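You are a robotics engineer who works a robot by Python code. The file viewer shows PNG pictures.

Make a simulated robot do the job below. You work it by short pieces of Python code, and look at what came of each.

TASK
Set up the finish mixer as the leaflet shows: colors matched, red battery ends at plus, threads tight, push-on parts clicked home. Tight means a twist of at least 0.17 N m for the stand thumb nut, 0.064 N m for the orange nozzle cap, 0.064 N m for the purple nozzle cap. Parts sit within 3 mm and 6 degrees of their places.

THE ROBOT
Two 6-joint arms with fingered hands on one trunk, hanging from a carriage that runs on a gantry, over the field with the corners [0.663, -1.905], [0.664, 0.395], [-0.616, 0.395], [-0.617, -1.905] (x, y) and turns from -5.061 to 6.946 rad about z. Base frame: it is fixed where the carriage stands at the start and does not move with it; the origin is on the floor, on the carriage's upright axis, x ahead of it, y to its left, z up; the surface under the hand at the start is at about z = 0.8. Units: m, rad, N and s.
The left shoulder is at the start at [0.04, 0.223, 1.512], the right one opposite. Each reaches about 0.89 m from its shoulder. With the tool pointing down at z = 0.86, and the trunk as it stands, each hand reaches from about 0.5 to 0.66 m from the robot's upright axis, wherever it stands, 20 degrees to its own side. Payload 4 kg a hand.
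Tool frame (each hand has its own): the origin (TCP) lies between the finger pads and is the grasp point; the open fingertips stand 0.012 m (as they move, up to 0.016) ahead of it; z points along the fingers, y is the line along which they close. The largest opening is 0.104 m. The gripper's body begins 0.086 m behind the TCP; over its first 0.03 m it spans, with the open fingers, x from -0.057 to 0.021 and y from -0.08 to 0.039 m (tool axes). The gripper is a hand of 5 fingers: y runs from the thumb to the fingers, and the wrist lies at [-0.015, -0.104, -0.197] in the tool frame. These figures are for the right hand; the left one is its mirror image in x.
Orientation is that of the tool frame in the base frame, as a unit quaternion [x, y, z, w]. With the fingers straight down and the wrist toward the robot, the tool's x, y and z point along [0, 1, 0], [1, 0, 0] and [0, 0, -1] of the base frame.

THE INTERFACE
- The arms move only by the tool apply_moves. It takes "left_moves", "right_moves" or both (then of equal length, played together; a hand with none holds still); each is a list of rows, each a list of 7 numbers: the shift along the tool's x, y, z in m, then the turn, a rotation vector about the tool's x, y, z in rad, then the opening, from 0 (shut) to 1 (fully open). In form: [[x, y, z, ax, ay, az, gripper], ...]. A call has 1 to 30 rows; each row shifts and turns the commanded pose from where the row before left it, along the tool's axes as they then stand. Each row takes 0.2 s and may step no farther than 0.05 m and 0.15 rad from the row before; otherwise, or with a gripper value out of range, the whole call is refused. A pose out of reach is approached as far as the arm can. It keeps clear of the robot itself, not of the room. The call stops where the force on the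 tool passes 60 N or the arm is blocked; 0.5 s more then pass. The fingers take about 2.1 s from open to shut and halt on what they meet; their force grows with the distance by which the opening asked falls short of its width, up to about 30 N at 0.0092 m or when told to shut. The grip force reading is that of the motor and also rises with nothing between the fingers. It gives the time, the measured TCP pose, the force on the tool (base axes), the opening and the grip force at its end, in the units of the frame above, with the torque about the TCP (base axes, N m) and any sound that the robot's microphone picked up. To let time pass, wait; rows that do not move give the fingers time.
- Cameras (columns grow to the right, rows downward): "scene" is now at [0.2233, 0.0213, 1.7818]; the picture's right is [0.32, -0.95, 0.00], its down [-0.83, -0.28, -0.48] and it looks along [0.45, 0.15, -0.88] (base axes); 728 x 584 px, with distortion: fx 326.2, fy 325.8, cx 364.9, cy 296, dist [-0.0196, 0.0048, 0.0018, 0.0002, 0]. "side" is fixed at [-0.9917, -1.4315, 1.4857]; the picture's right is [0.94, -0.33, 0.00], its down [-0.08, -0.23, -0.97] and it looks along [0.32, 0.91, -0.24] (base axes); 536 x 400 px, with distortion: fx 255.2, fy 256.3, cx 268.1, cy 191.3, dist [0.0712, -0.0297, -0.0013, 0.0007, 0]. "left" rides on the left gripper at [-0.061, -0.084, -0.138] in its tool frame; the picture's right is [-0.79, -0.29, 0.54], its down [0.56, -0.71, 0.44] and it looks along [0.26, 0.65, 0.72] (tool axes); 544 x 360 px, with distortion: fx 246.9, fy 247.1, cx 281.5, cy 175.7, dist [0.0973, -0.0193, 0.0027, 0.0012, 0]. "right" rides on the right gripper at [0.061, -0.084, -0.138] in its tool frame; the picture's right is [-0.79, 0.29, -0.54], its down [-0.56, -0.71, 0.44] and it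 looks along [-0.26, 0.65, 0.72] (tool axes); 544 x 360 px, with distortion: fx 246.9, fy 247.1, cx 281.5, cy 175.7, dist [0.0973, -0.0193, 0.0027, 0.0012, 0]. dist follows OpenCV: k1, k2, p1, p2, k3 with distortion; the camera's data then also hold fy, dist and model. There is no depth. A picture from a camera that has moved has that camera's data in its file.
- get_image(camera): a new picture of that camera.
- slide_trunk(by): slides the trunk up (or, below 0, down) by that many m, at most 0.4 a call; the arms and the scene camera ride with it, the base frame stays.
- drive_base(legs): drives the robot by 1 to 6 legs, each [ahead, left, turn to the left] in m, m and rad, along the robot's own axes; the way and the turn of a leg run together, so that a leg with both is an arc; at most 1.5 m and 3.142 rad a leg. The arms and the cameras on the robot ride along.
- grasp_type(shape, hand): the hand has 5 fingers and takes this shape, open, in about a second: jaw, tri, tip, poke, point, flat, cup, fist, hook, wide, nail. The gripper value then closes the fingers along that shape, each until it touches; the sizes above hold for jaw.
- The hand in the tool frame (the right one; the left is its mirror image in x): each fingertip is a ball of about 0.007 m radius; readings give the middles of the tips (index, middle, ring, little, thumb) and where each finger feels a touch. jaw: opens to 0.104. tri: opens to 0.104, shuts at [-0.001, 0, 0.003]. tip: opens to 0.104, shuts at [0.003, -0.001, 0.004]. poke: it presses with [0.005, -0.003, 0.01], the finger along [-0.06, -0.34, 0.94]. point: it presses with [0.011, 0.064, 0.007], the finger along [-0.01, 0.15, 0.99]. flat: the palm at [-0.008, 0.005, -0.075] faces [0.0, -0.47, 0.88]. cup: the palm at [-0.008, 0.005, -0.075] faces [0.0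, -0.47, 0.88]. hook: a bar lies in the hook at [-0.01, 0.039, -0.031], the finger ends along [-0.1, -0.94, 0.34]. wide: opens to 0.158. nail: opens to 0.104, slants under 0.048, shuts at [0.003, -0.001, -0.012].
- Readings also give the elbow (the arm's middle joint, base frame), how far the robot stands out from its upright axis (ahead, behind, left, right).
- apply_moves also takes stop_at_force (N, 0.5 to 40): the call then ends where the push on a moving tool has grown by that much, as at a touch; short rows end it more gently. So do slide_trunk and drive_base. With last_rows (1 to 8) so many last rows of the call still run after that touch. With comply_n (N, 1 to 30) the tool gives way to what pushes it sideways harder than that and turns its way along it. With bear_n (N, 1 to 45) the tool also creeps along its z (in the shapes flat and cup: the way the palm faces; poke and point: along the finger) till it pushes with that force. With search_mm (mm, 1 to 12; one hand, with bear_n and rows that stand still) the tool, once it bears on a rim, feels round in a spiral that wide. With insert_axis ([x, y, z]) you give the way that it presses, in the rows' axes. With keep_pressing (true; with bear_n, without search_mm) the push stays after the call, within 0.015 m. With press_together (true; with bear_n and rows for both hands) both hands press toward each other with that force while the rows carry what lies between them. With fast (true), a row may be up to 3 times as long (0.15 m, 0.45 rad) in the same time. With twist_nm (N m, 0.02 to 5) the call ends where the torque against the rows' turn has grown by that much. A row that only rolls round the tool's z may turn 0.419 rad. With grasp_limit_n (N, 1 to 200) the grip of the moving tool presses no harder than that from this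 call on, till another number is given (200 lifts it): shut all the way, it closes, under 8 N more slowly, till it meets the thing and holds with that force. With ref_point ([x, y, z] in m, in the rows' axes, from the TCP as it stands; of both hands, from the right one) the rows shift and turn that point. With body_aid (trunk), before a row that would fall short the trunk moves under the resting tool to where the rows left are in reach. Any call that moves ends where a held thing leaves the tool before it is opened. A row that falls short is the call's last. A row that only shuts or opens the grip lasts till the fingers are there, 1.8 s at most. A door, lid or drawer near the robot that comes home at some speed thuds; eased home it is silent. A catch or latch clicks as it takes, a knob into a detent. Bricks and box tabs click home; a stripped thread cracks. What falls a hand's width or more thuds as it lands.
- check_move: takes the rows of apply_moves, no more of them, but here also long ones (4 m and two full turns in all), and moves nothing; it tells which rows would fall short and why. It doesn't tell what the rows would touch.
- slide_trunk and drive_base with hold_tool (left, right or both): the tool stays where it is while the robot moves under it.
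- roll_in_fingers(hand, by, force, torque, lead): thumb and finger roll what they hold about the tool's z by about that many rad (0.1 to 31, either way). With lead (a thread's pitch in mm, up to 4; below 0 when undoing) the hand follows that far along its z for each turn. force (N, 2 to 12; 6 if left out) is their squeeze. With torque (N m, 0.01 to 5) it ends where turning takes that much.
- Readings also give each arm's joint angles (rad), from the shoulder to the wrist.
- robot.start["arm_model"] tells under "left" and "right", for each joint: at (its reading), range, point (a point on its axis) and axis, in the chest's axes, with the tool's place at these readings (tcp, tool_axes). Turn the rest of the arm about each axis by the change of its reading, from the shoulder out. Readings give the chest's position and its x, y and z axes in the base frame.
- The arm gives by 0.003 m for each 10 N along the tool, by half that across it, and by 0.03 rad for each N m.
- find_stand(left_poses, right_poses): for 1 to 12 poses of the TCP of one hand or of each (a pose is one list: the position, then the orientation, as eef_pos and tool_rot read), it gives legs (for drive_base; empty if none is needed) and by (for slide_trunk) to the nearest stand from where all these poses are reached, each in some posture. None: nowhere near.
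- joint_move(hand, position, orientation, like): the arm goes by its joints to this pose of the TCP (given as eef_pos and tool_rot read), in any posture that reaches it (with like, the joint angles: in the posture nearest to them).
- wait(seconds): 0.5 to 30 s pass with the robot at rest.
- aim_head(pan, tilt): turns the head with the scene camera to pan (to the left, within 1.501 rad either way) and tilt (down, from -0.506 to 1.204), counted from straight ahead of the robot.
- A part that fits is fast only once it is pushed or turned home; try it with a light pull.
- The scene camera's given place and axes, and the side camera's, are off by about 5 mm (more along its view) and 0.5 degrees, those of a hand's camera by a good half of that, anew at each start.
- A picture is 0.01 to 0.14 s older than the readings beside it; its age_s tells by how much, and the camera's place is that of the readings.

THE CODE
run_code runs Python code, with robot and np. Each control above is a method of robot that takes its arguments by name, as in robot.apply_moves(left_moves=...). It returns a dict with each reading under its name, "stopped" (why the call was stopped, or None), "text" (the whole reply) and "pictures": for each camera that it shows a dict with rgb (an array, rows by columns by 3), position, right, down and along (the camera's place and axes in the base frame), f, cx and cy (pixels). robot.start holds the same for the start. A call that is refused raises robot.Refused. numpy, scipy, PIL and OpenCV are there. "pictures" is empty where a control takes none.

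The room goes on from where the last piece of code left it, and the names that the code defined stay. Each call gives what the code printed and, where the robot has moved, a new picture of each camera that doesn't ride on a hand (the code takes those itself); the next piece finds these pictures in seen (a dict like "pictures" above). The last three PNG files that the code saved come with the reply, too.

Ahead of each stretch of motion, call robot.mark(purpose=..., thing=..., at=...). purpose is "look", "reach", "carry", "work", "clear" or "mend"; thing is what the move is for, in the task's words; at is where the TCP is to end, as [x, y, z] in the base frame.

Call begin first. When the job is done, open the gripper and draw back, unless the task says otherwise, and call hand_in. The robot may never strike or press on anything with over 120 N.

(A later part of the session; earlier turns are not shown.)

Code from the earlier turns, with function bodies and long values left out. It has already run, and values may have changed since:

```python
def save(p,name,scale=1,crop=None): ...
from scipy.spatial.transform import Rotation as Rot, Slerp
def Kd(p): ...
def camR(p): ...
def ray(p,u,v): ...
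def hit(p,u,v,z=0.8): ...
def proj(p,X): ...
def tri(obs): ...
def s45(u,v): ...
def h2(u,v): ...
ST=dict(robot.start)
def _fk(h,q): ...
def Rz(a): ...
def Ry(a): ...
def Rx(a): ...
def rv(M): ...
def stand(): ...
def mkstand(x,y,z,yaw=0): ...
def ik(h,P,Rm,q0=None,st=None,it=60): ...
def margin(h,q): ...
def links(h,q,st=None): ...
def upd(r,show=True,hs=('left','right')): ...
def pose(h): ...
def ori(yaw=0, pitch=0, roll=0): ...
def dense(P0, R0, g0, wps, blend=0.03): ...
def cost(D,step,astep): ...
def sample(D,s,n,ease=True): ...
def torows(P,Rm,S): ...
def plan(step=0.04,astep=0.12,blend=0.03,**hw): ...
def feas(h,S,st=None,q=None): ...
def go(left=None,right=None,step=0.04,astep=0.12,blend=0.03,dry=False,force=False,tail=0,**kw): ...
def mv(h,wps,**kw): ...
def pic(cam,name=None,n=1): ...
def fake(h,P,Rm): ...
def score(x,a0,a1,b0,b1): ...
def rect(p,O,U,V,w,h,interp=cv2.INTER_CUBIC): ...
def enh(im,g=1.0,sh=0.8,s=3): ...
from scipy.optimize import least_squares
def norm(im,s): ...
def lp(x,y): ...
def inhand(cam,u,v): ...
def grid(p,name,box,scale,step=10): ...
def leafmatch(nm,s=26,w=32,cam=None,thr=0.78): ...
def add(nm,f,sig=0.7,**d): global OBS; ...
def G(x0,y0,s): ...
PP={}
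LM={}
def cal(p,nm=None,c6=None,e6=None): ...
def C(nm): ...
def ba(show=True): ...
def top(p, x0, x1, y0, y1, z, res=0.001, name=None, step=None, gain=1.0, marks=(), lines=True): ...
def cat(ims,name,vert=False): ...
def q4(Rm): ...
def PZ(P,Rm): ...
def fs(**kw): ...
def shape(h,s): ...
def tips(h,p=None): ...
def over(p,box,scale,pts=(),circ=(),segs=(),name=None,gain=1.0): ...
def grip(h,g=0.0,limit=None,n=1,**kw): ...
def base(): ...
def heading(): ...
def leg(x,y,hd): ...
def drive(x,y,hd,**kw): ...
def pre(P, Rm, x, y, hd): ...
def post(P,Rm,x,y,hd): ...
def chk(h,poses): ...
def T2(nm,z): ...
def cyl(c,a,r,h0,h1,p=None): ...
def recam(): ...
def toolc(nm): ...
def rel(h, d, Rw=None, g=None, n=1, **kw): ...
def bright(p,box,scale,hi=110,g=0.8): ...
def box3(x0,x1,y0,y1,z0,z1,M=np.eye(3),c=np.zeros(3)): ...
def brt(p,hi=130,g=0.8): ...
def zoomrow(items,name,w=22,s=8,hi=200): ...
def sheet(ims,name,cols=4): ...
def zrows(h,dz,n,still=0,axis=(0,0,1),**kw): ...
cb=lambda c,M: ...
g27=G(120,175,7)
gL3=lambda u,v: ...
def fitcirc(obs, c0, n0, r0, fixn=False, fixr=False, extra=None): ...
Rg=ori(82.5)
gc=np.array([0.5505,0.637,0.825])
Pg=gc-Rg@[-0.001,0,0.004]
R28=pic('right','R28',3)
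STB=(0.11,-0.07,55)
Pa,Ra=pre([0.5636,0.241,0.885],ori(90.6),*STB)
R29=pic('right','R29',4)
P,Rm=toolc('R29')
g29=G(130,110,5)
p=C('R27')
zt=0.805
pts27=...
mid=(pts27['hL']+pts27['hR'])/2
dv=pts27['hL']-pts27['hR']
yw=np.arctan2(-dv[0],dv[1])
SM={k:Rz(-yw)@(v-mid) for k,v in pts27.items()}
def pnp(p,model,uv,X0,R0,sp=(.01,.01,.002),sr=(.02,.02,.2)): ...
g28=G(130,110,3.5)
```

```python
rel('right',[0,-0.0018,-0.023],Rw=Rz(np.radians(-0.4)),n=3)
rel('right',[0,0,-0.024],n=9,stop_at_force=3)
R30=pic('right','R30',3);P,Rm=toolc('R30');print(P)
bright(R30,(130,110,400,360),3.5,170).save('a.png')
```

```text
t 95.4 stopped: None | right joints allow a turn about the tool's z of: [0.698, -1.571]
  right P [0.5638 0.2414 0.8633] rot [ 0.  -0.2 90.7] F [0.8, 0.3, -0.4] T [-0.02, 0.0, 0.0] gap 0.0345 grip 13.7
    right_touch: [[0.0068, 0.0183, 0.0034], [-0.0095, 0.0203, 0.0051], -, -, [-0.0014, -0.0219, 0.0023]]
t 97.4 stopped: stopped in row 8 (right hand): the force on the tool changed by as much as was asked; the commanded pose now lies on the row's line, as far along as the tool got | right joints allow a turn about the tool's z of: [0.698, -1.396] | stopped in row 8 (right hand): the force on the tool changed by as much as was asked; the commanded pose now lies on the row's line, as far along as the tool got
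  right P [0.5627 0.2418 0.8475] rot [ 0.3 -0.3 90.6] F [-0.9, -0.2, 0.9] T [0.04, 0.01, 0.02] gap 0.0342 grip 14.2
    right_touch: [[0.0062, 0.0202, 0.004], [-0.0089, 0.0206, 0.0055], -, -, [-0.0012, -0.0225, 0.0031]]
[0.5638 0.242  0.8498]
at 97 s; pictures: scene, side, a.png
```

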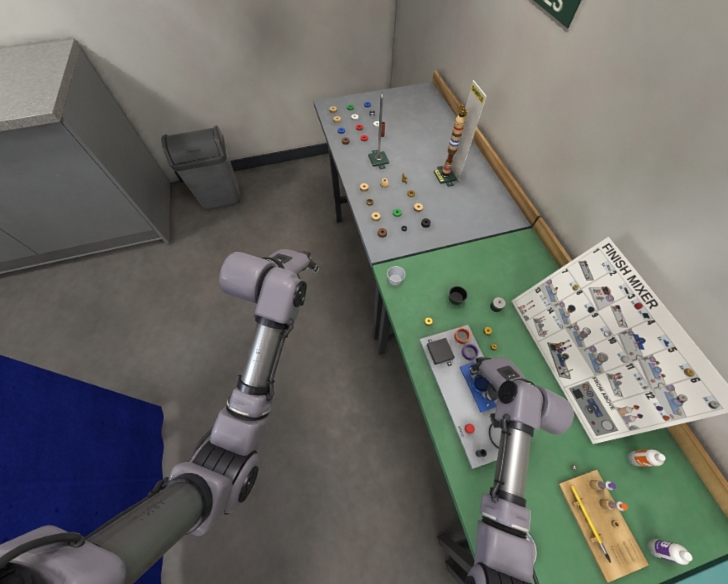

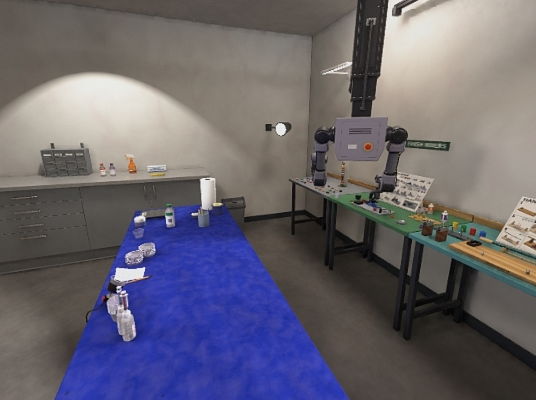

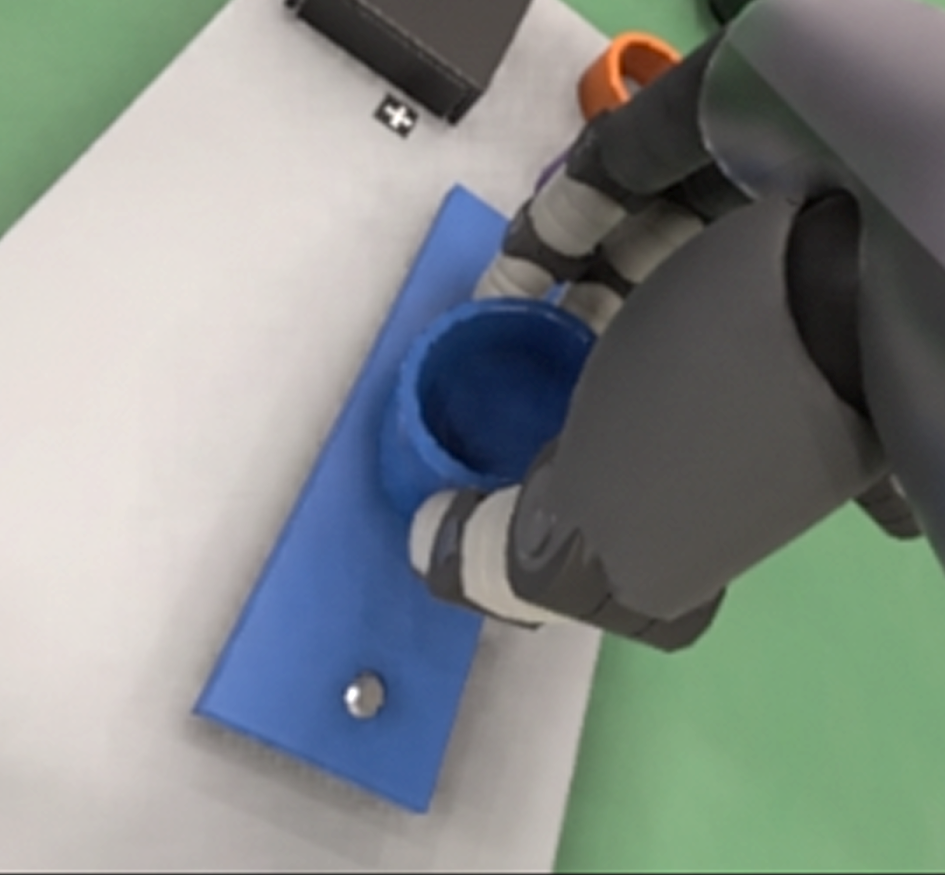

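```python
add('R30',g28,0.4,plusR=(397,116));ba(False)
X30,M30=pnp(C('R30'),[SM[k] for k in('hR','sc1','sc3','sc4')],[g28(366,695),g28(459,184),g28(427,809),g28(196,709)],np.array([0.565,0.241,0.826]),Rz(0.02),sp=(.01,.01,.001))
print('stud top px',proj(C('R30'),LM['stR']),g28(368,695), LM['stR'],LM['stL'])
cat([top(C('R17'),0.55,0.61,0.19,0.30,0.8145,0.00015,gain=1.1),top(C('L0'),0.55,0.61,0.19,0.30,0.8145,0.00015,gain=1.1)],'a.png')
bright(R30,(205,280,265,345),10,170).save('b.png')
```

```text
pnp [0.5666 0.241  0.8259] [ 0.8373 -1.3463  1.5904] res [ 0.2 -0.2 -0.3 -0.2 -0.4  0.6  0.4 -0.2]
stud top px [235.5437 307.0347] (235.14285714285714, 308.57142857142856) [0.5668 0.1907 0.829 ] [0.5651 0.2912 0.8285]
at 97 s; pictures: a.png, b.png
```

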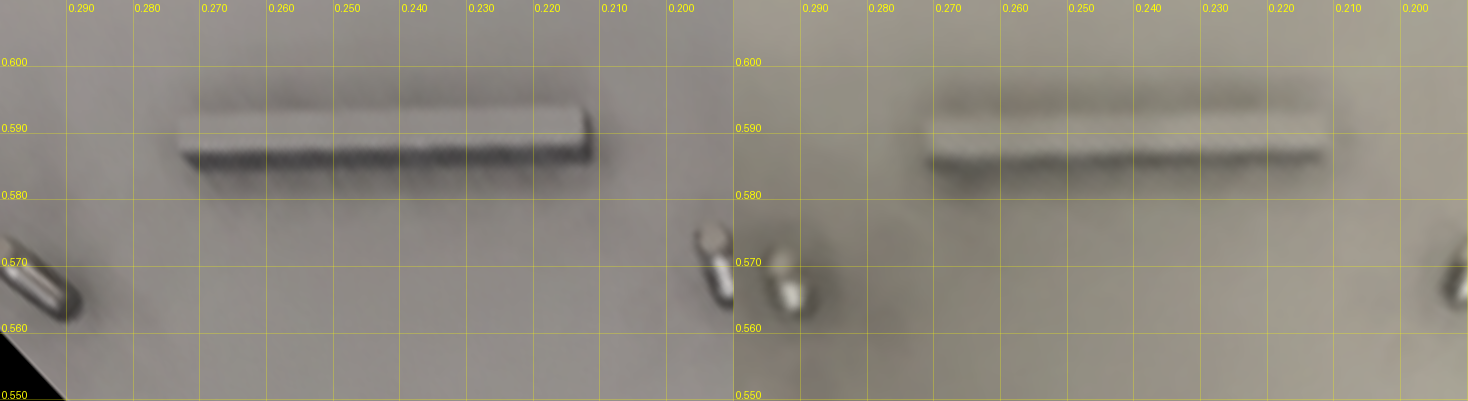

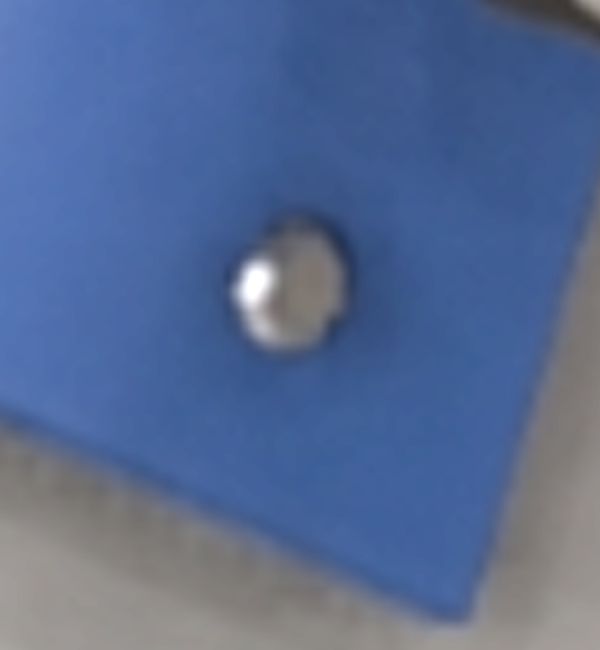

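```python
P,Rm=pose('right')
S=[(P+[-0.001,0,0],Rm,0)]+[(P+[-0.001,0,-0.002*i],Rm,0) for i in range(1,6)]
upd(robot.apply_moves(right_moves=torows(P,Rm,S),stop_at_force=6),hs=('right',))
R31=pic('right','R31',3);P,Rm=toolc('R31');print(P)
bright(R31,(130,110,400,360),3.5,170).save('a.png')
```

```text
t 98.8 stopped: stopped in row 4 (right hand): the force on the tool changed by as much as was asked; the commanded pose now lies on the row's line, as far along as the tool got | right joints allow a turn about the tool's z of: [0.698, -1.396] | stopped in row 4 (right hand): the force on the tool changed by as much as was asked; the commanded pose now lies on the row's line, as far along as the tool got
  right P [0.5624 0.242  0.8471] rot [ 0.3 -0.3 90.6] F [0.4, -1.1, 1.8] T [0.05, -0.01, -0.01] gap 0.0342 grip 13.9
    right_touch: [[0.0058, 0.0191, 0.0037], [-0.0094, 0.0201, 0.0049], -, -, [-0.0007, -0.0234, 0.0034]]
[0.5636 0.2422 0.8494]
at 99 s; pictures: scene, side, a.png
```

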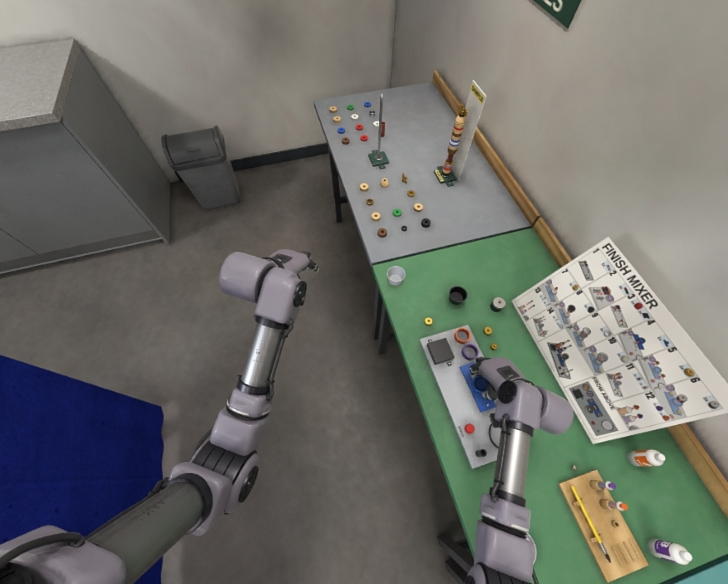

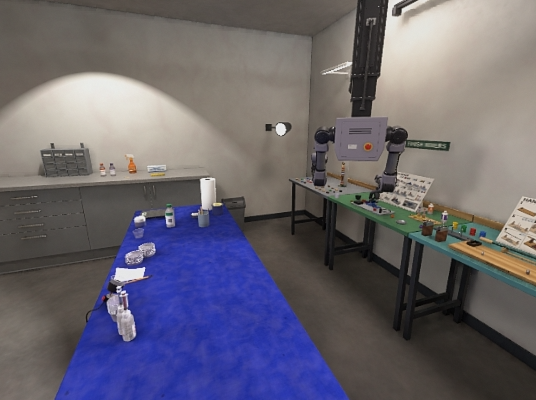

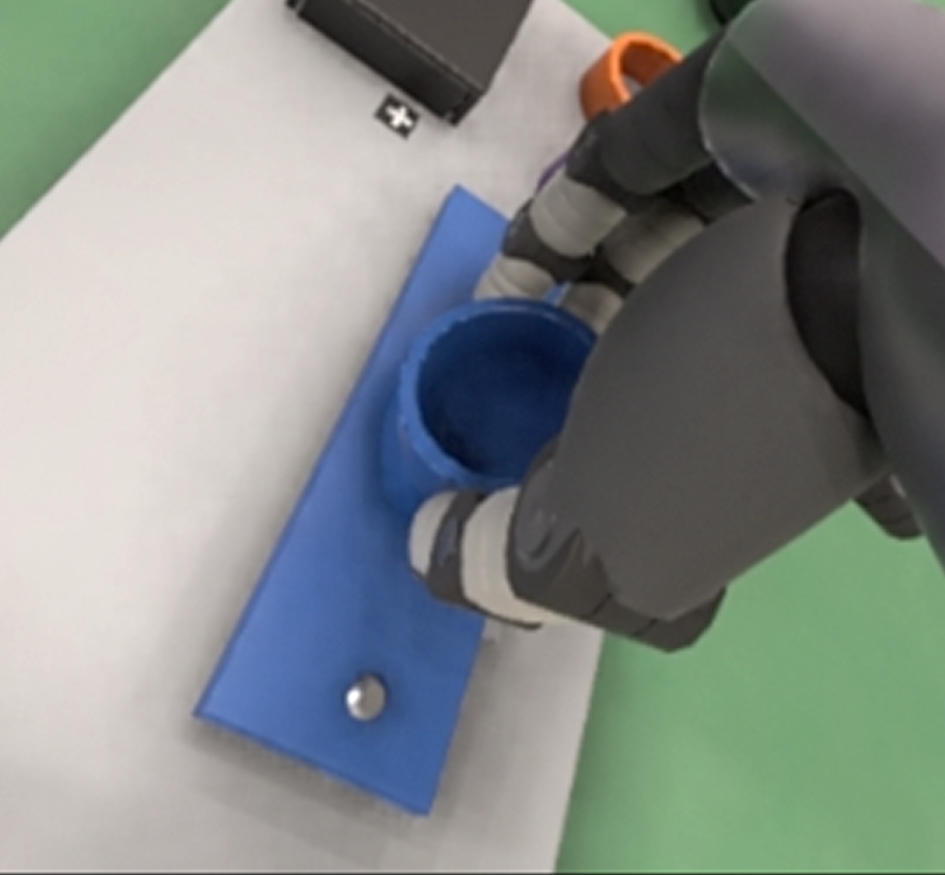

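```python
robot.mark(purpose="work",thing="blue stand",at=[0.563,0.241,0.843])
upd(robot.apply_moves(right_moves=[[0,0,0,0,0,0,0]]*5,bear_n=10,search_mm=3),hs=('right',))
R32=pic('right','R32',3);P,Rm=toolc('R32');print(P)
bright(R32,(130,110,400,360),3.5,170).save('a.png')
```

```text
t 104.2 stopped: stopped in row 5 (right hand): it sank and bears again, or is held from two sides; the commanded pose is now the measured one | right joints allow a turn about the tool's z of: [0.698, -1.396] | the right tool went since the first touch: [0.0001, -0.0003, -0.0057] | stopped in row 5 (right hand): it sank and bears again, or is held from two sides; the commanded pose is now the measured one
  right P [0.5636 0.2426 0.8417] rot [-0.7 -0.2 90.6] F [-0.2, -0.9, 1.9] T [0.07, -0.03, 0.05] gap 0.0345 grip 14.0
    right_mean force: [-0.7, -1.55, 4.69]
    right_touch: [[0.0062, 0.0175, 0.0046], [-0.0084, 0.0202, 0.0029], -, -, [-0.0011, -0.0237, 0.0025]]
[0.5629 0.2421 0.8417]
at 104 s; pictures: scene, side, a.png
```

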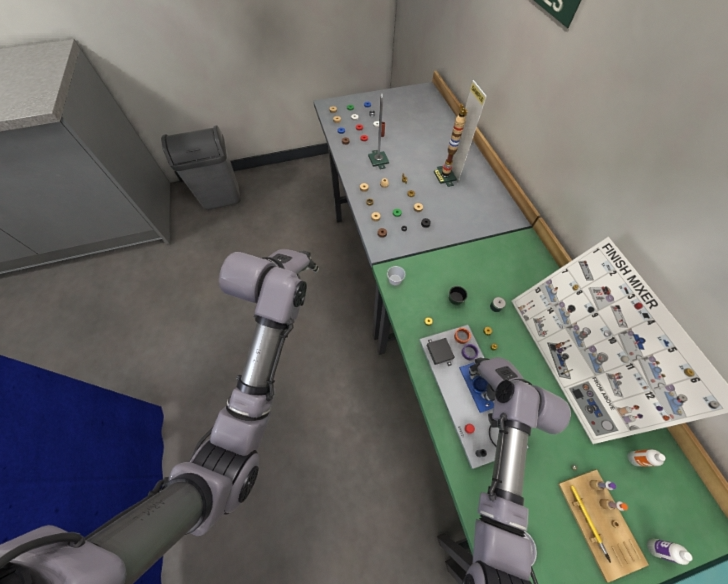

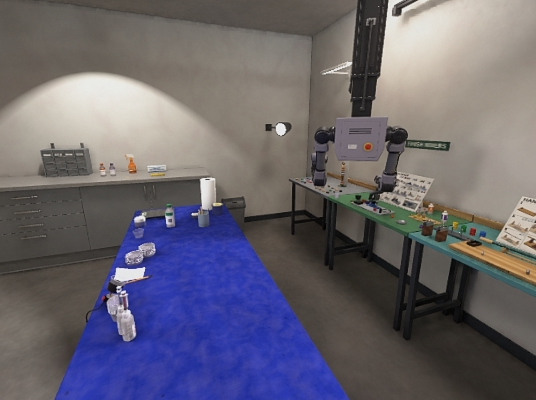

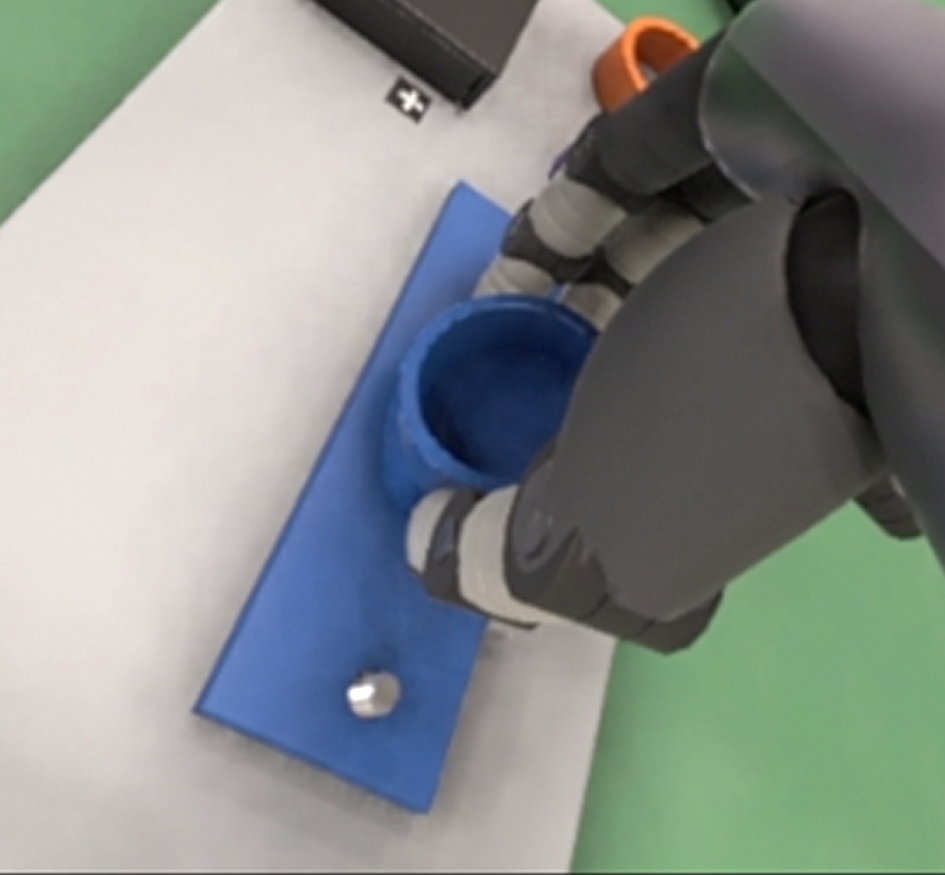

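```python
robot.mark(purpose="clear",thing="blue stand",at=[0.575,0.25,0.92])
grip('right',0.54)
P,Rm=pose('right')
mv('right',[(P+[0,0,0.04],Rm,0.6),([0.575,0.255,0.915],ori(65),0.7)],blend=0.03,step=0.03)
R33=pic('right','R33',4);S10=pic('scene','S10',4)
top(C('R33'),0.52,0.61,0.165,0.32,0.82,0.00014,gain=1.2,name='a.png')
cat(zoomrow([('R5',LM['nutB']),('L1',LM['nutA']),('R26',LM['nutB']),('R17',[0.659,0.331,0.81])],None,w=24,s=8),'b.png')
```

```text
t 105.9 stopped: None | right joints allow a turn about the tool's z of: [0.698, -1.396]
  right P [0.5637 0.2427 0.8412] rot [-0.8 -0.1 90.6] F [0.5, -0.1, 0.1] T [-0.03, 0.02, 0.0] gap 0.0575 grip 0.1
    right_mean force: [-0.34, 0.02, 0.83]
   tips [[0.0088, 0.0349, 0.0044], [-0.0102, 0.0348, 0.0039]] [0.0005, -0.0365, 0.0025]
t 107.5 stopped: None | right joints allow a turn about the tool's z of: [0.175, -2.269]
  right P [0.5747 0.2545 0.9155] rot [ 0.2  0.2 64.9] F [0.1, 0.2, -0.9] T [0.02, -0.02, 0.0] gap 0.0735 grip 0.0
at 107 s; pictures: scene, side, a.png, b.png
```

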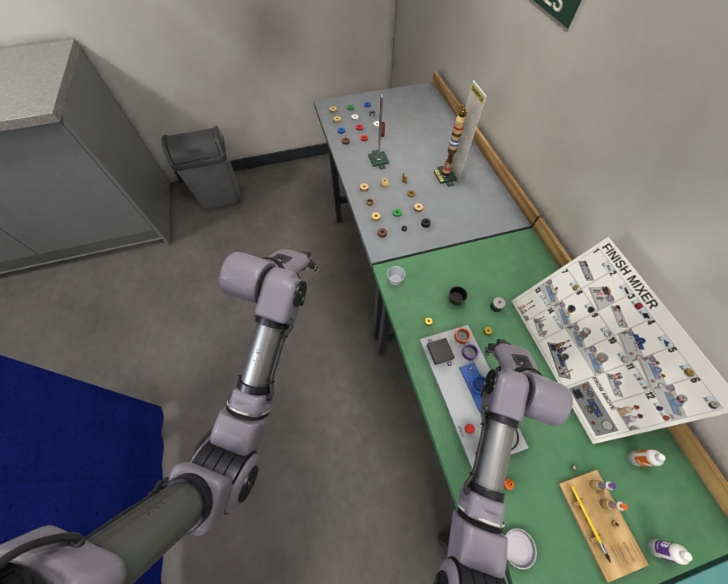

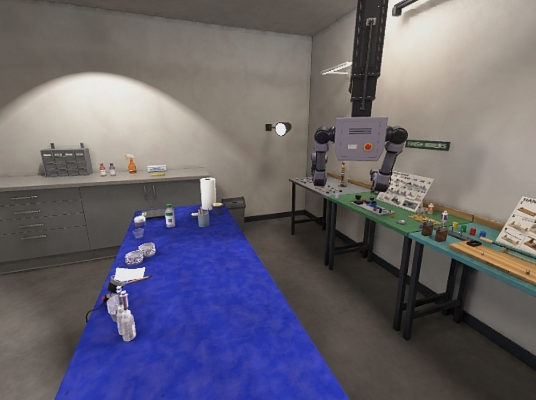

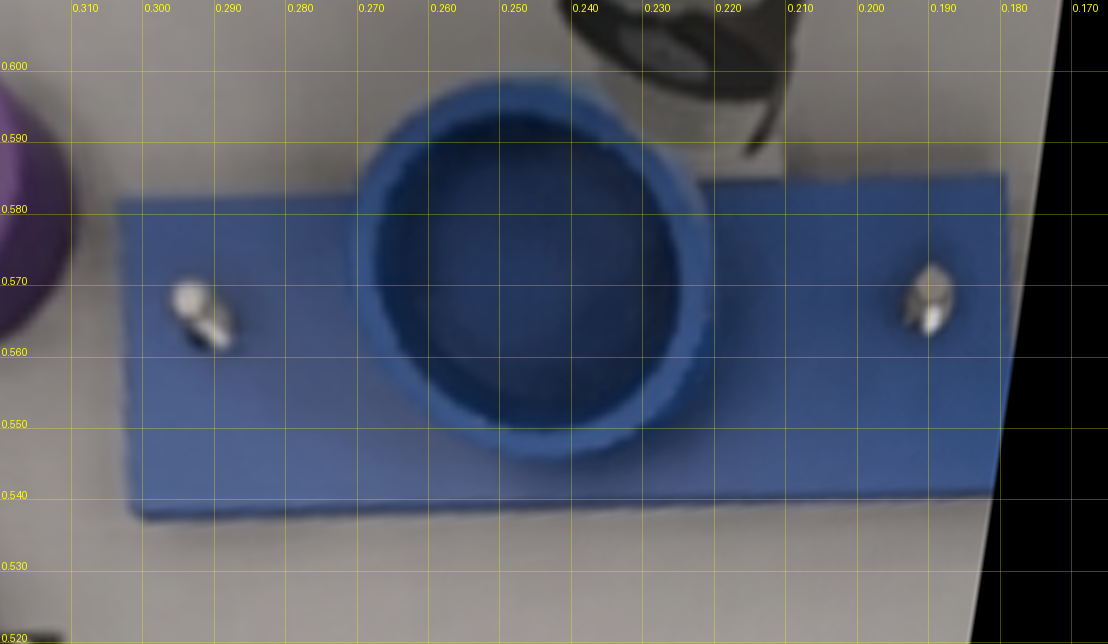

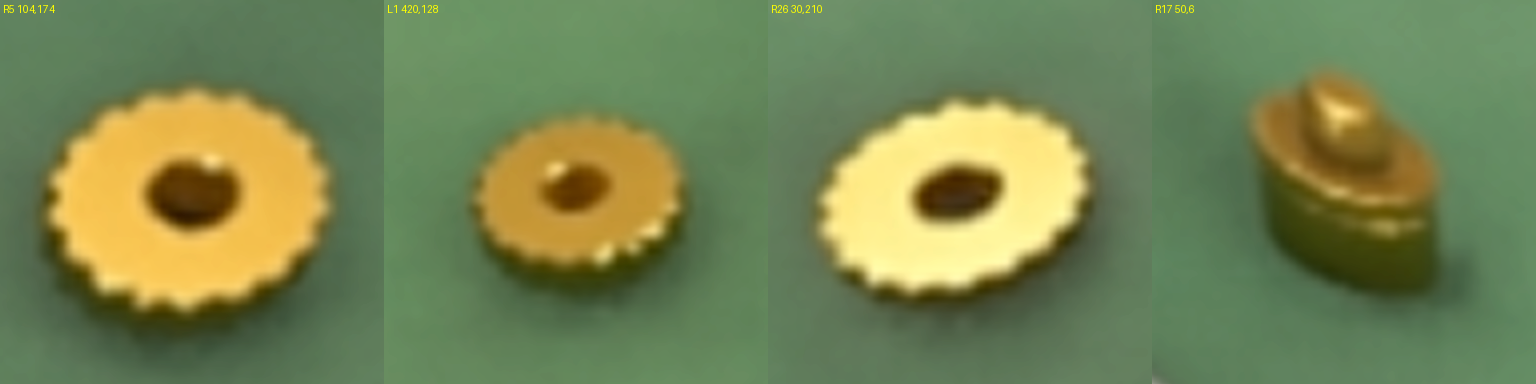

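```python
add('R33',T2('R33',0.82),0.4,stL=(0.568,0.2932),stR=(0.5702,0.1893));ba(False)
NB=LM['nutB'].copy();NA=LM['nutA'].copy();print(NB,NA,LM['stL'],LM['stR'])
STB=(-0.025,0.39,25)
for nm,X,yw in(('nutB',[.51,.456,.814],25),('stL',[.565,.291,.835],-10),('stL',[.565,.291,.835],-50),('nutA',[.665,.381,.814],20),('stR',[.567,.191,.835],0),('stR',[.567,.191,.835],-40)):
    print(nm,end=' ');chk('right',[pre(np.array(X)+[0,0,0.05],ori(yw),*STB),pre(X,ori(yw),*STB)])
```

```text
[0.5105 0.4563 0.8123] [0.6659 0.3804 0.8122] [0.5653 0.2907 0.8287] [0.5672 0.1905 0.8288]
nutB chk ["right hand would fall short: row 1, 2 (row 1: the arm would meet the robot's body; short by 0.033 m and 0.087 rad; the last pose is in reach with the trunk moved by 0.05 m; with body_aid the robot looks for a place from which the rows are in reach)"]
stL chk ok
stL chk ok
nutA chk ok
stR chk ok
stR chk ok
at 107 s; pictures: scene, side
```

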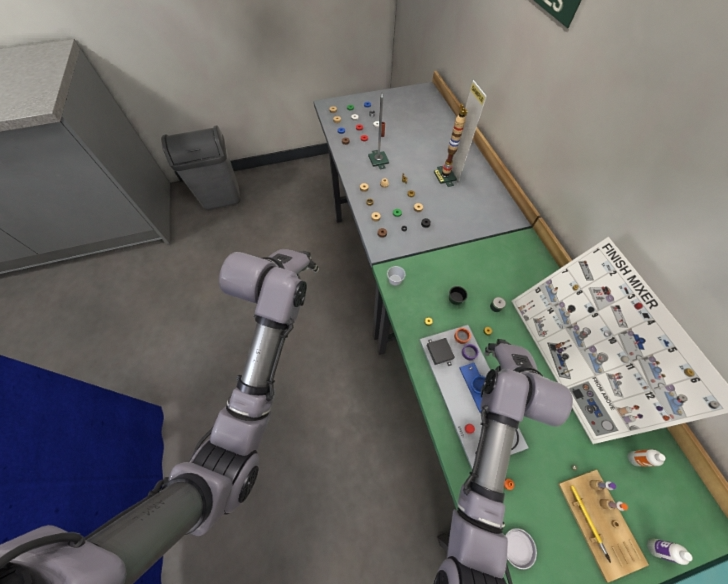

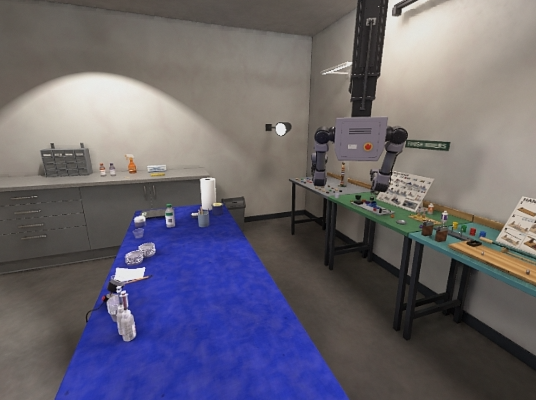

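```python
STB=(-0.025,0.39,29)
ok=all([chk('right',[pre(np.array(X)+[0,0,0.05],ori(yw),*STB),pre(X,ori(yw),*STB)]) for X,yw in(([.51,.456,.814],30),([.565,.291,.835],-10),([.565,.291,.835],-50),([.665,.381,.814],20),([.567,.191,.835],0),([.567,.191,.835],-40))])
if ok:
    robot.mark(purpose="reach",thing="stand thumb nut",at=[0.51,0.454,0.814])
    shape('right','tip')
    drive(*STB)
    Rn=ori(30);Pg=NB-Rn@[0.003,-0.001,0];Pg[2]=0.8135
    mv('right',[(Pg+[0,0,0.06],Rn,0.55),(Pg+[0,0,0.025],Rn,0.38)],step=0.02)
    R34=pic('right','R34',4);p=brt(C('R34'),200);P,Rm=toolc('R34');print(P,ST['right_fingertips'])
    ci,sg=cyl(NB,[0,0,1],0.011,-0.012,0,p)
    over(p,(200,160,340,300),6,circ=ci+[(P+Rm@t,0.007) for t in np.array(ST['right_fingertips'])[[0,4]]],segs=sg,name='a.png')
```

```text
chk ok
chk ok
chk ok
chk ok
chk ok
chk ok
t 108.4 stopped: None | 
right tip [[0.0111, 0.0568, 0.004], [-0.0096, -0.0042, -0.0452], [-0.0266, -0.0071, -0.0553], [-0.0417, -0.0101, -0.062], [0.0004, -0.0589, 0.0013]] 0.0983
t 111.5 stopped: None | 
  left P [0.3117 0.8946 1.0305] rot [ 0.   0.3 29.5] F [0.4, 0.7, 0.2] T [0.0, 0.02, -0.01] gap 0.104 grip 0.1
  right P [0.539  0.4701 0.9159] rot [ 0.1  0.2 39.1] F [-0.3, 0.4, -0.2] T [0.01, 0.02, 0.02] gap 0.0974 grip 0.2
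  base [-0.0257, 0.3902, 0.508] 0.509099317589076
t 113.4 stopped: None | right joints allow a turn about the tool's z of: [0.175, -2.094]
  right P [0.5137 0.4528 0.8375] rot [-0.1  0.1 30.4] F [-0.1, -0.5, -0.8] T [0.02, -0.01, 0.0] gap 0.0417 grip 6.7
[0.5141 0.4534 0.8385] [[0.008, 0.0245, 0.0038], [-0.0101, -0.0034, -0.0479], [-0.0264, -0.008, -0.0556], [-0.0417, -0.0101, -0.062], [0.0004, -0.0303, 0.002]]
at 113 s; pictures: scene, side, a.png
```

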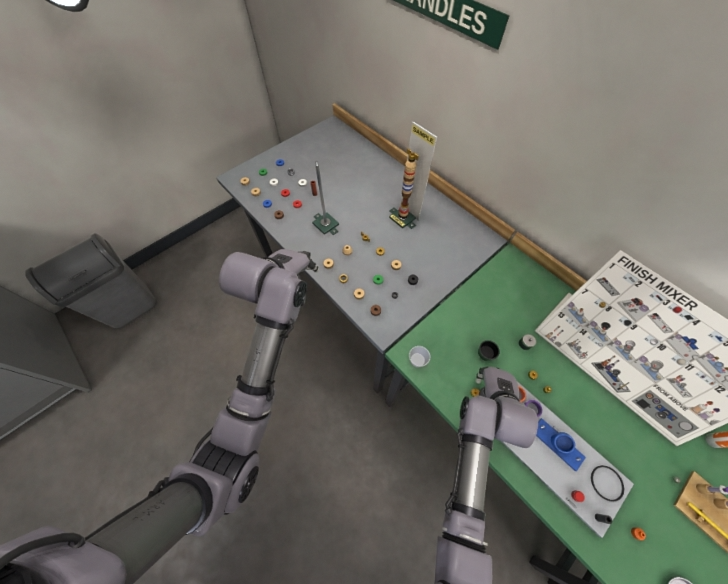

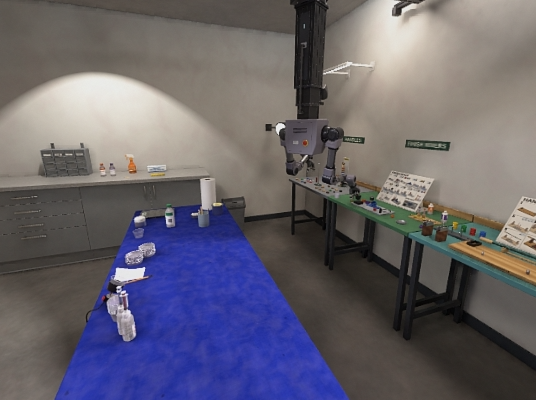

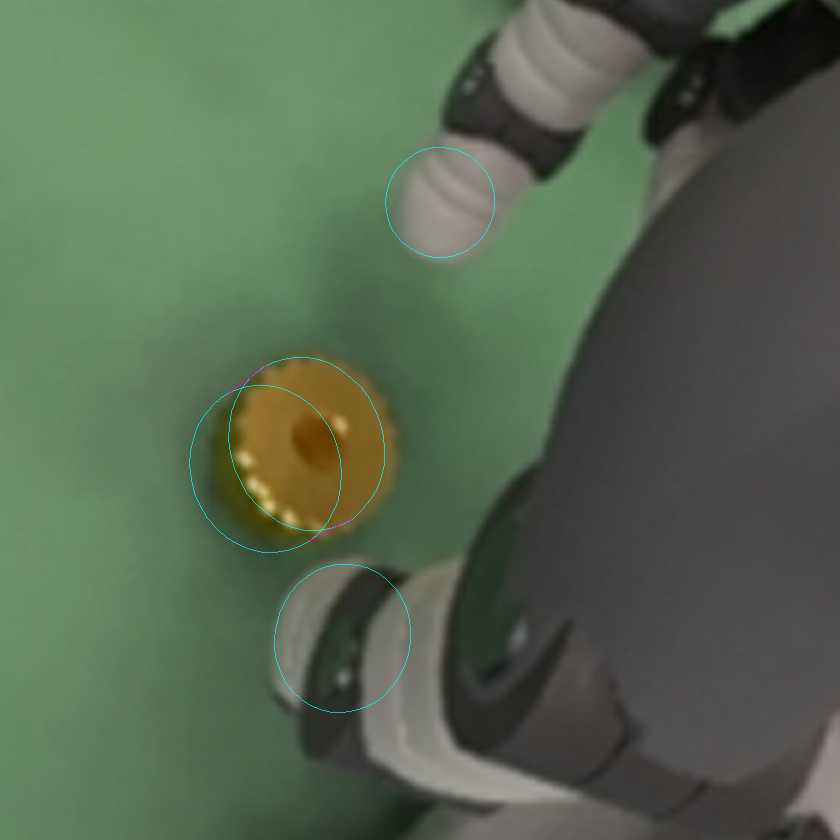

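```python
R34=pic('right','R34',8)
ims=[]
for nm,uv,s in(('R34',(200+316/6,160+443/6),10),('L1',h2(889,303),12),('R5',h2(256,396),10)):
    p=brt(C(nm),170);X=hit(p,*uv,0.811);ci,sg=cyl(X,[0,0,1],0.0115,-0.010,0,p);w=250/s
    box=(uv[0]-w,uv[1]-w,uv[0]+w,uv[1]+w)
    ims+=[over(p,box,s,circ=ci)];print(X)
cat(ims,'a.png')
```

```text
[0.5121 0.4556 0.811 ]
[0.6667 0.3797 0.811 ]
[0.5112 0.4566 0.811 ]
at 113 s; pictures: a.png
```

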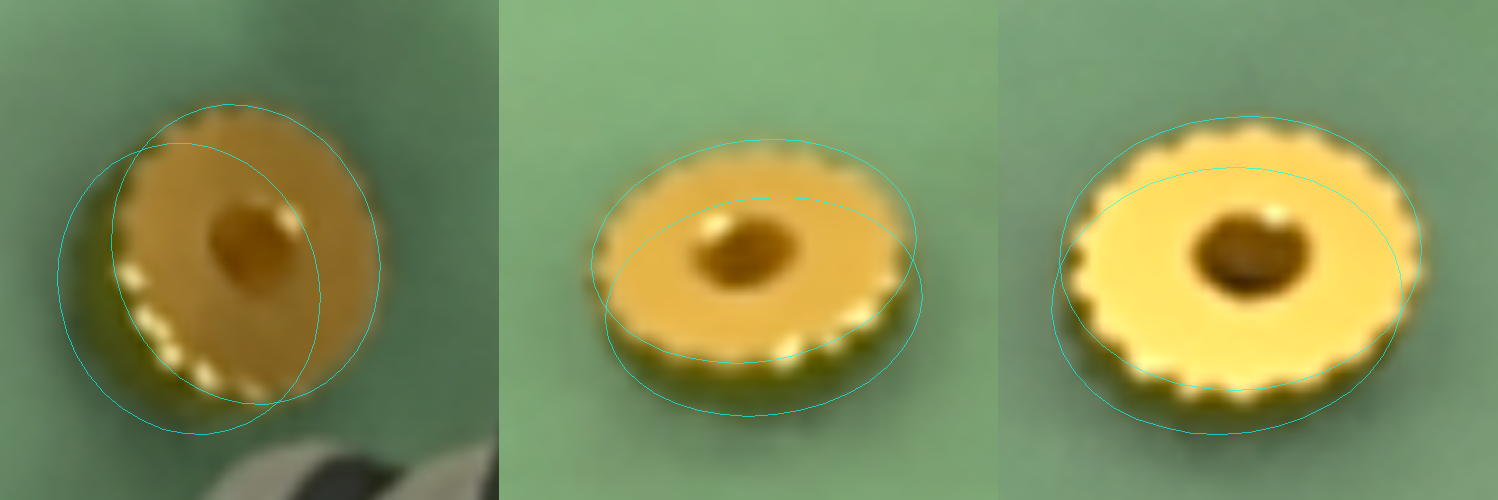

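```python
X=hit(C('R34'),200+316/6,160+443/6,0.812);P,Rm=toolc('R34')
Pg=X-Rm@[0.003,-0.001,0];d=Pg-P;d[2]=0.8130-(P[2]+pose('right')[0][2])/2;print(d)
rel('right',d,n=3,g=0.33)
grip('right',0.0,limit=9,n=3)
R35=pic('right','R35',3);p=brt(C('R35'),170);P,Rm=toolc('R35');print(P,Rm.T@(X-P))
ci,sg=cyl(X,[0,0,1],0.0115,-0.011,0,p)
over(p,(230,180,330,280),6,circ=ci[1:],name='a.png')
```

```text
[-0.0003  0.0001 -0.025 ]
t 114.5 stopped: None | right joints allow a turn about the tool's z of: [0.175, -1.92]
  right P [0.5131 0.4542 0.8146] rot [-0.1  0.1 30.5] F [0.7, -0.1, -0.9] T [-0.01, -0.01, 0.01] gap 0.0346 grip 0.0
t 116.6 stopped: None | right joints allow a turn about the tool's z of: [0.175, -1.92]
  right P [0.5126 0.4542 0.8144] rot [-0.1  0.1 30.4] F [0.8, -0.3, 0.9] T [0.02, 0.03, 0.02] gap 0.0201 grip 9.0
    right_mean force: [-0.23, 0.19, 0.04]
    right_touch: [[0.0053, 0.0112, 0.0043], -, -, -, [0.0007, -0.0104, 0.0025]]
   tips [[0.0065, 0.0152, 0.0043], [-0.01, -0.004, -0.0561]] [-0.0011, -0.0157, 0.0022]
[0.513  0.4542 0.8136] [ 0.002  -0.0006  0.0016]
at 117 s; pictures: scene, side, a.png
```

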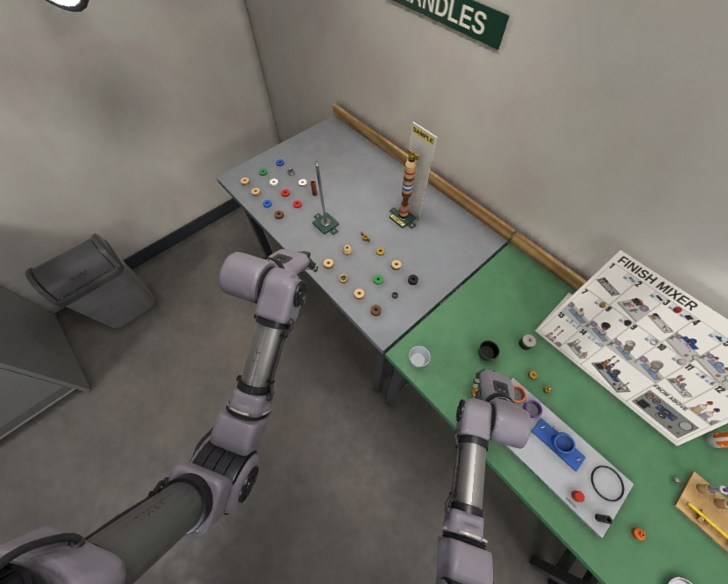

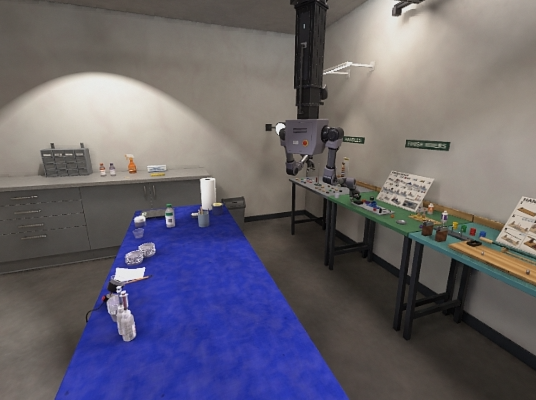

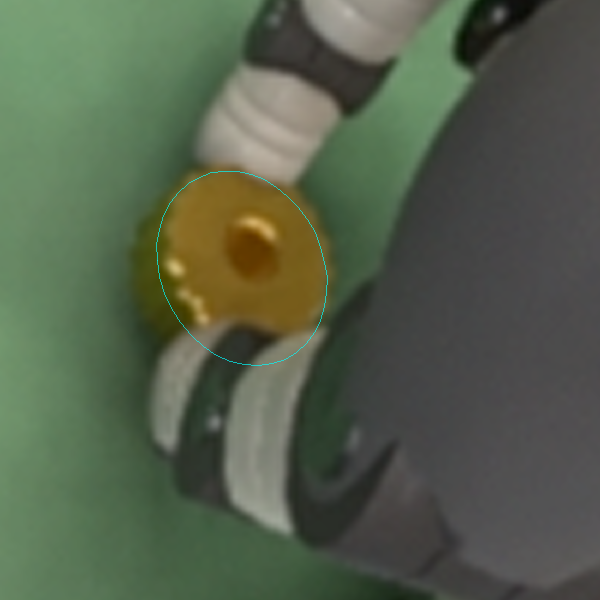

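```python
upd(robot.apply_moves(right_moves=[[0,0,0,0,0,0,0.245],[0,0,0.002,0,0,0,0.245],[0,0,0,0,0,0,0.245]]),hs=('right',))
grip('right',0.0,limit=9,n=2)
R35=pic('right','R35',3);p=brt(C('R35'),170);P,Rm=toolc('R35');print(P,Rm.T@(X-P))
over(p,(230,180,330,280),6,name='a.png')
```

```text
t 118.1 stopped: None | right joints allow a turn about the tool's z of: [0.175, -1.92]
  right P [0.5148 0.4561 0.8117] rot [ 0.1  0.1 30.4] F [0.1, 0.6, 0.8] T [-0.04, 0.03, -0.02] gap 0.0258 grip 0.0
    right_touch: [[0.0116, 0.0177, 0.0119], -, -, -, [0.0031, -0.022, 0.012]]
t 119.0 stopped: None | right joints allow a turn about the tool's z of: [0.175, -1.92]
  right P [0.5149 0.456  0.8121] rot [ 0.1  0.1 30.4] F [-0.2, 0.3, 2.2] T [0.03, 0.02, -0.02] gap 0.0177 grip 8.2
    right_mean force: [-0.03, 0.35, 2.73]
    right_touch: [[0.0056, 0.0106, 0.0049], -, -, -, [0.0024, -0.0134, 0.0053]]
   tips [[0.0073, 0.0149, 0.0037], [-0.0093, -0.004, -0.0489]] [0.0, -0.0158, 0.0026]
[0.5133 0.4553 0.814 ] [ 0.0012 -0.0014  0.002 ]
at 119 s; pictures: scene, side, a.png
```

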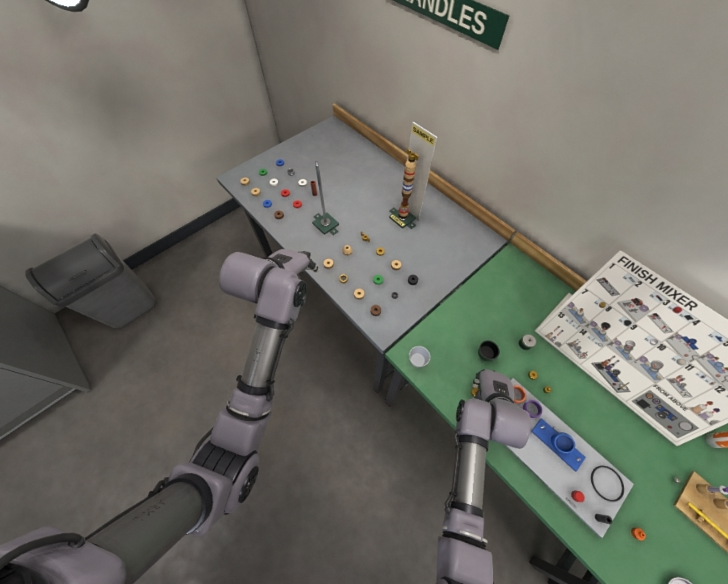

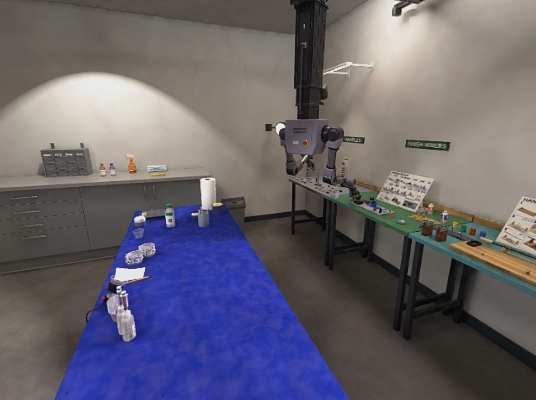

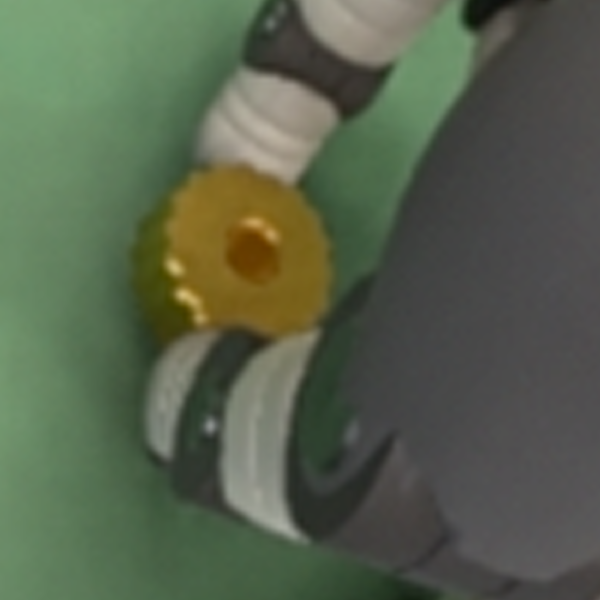

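```python
robot.mark(purpose="carry",thing="stand thumb nut",at=[0.565,0.288,0.838])
P,Rm=pose('right');Rn=ori(-8);nt=np.array([0.003,-0.0005,0.001])
Pt=LM['stL']-Rn@nt;Pt[2]=0.866
mv('right',[(P+[0,0,0.06],Rm),(Pt+[-0.005,0.02,0.01],ori(-4)),(Pt,Rn)],blend=0.04,step=0.03,astep=0.1)
R36=pic('right','R36',4);p=brt(C('R36'),170);P,Rm=toolc('R36');print(P)
ci,sg=cyl(P+Rm@nt,-Rm[:,2],0.0115,-0.011,0,p);c2,s2=cyl(LM['stL'],[0,0,1],0.0025,-0.009,0,p)
over(p,(205,185,315,295),8,circ=ci+c2,segs=s2,name='a.png')
```

```text
t 121.5 stopped: None | right joints allow a turn about the tool's z of: [2.443, -3.491]
  right P [0.5622 0.2865 0.8639] rot [ 0.2 -0.2 -8.3] F [0.7, 0.8, 0.1] T [-0.02, 0.03, 0.03] gap 0.0168 grip 8.8
    right_touch: [[0.0047, 0.0098, 0.0044], -, -, -, [0.0007, -0.0097, 0.0024]]
[0.5634 0.2853 0.8673]
at 121 s; pictures: scene, side, a.png
```

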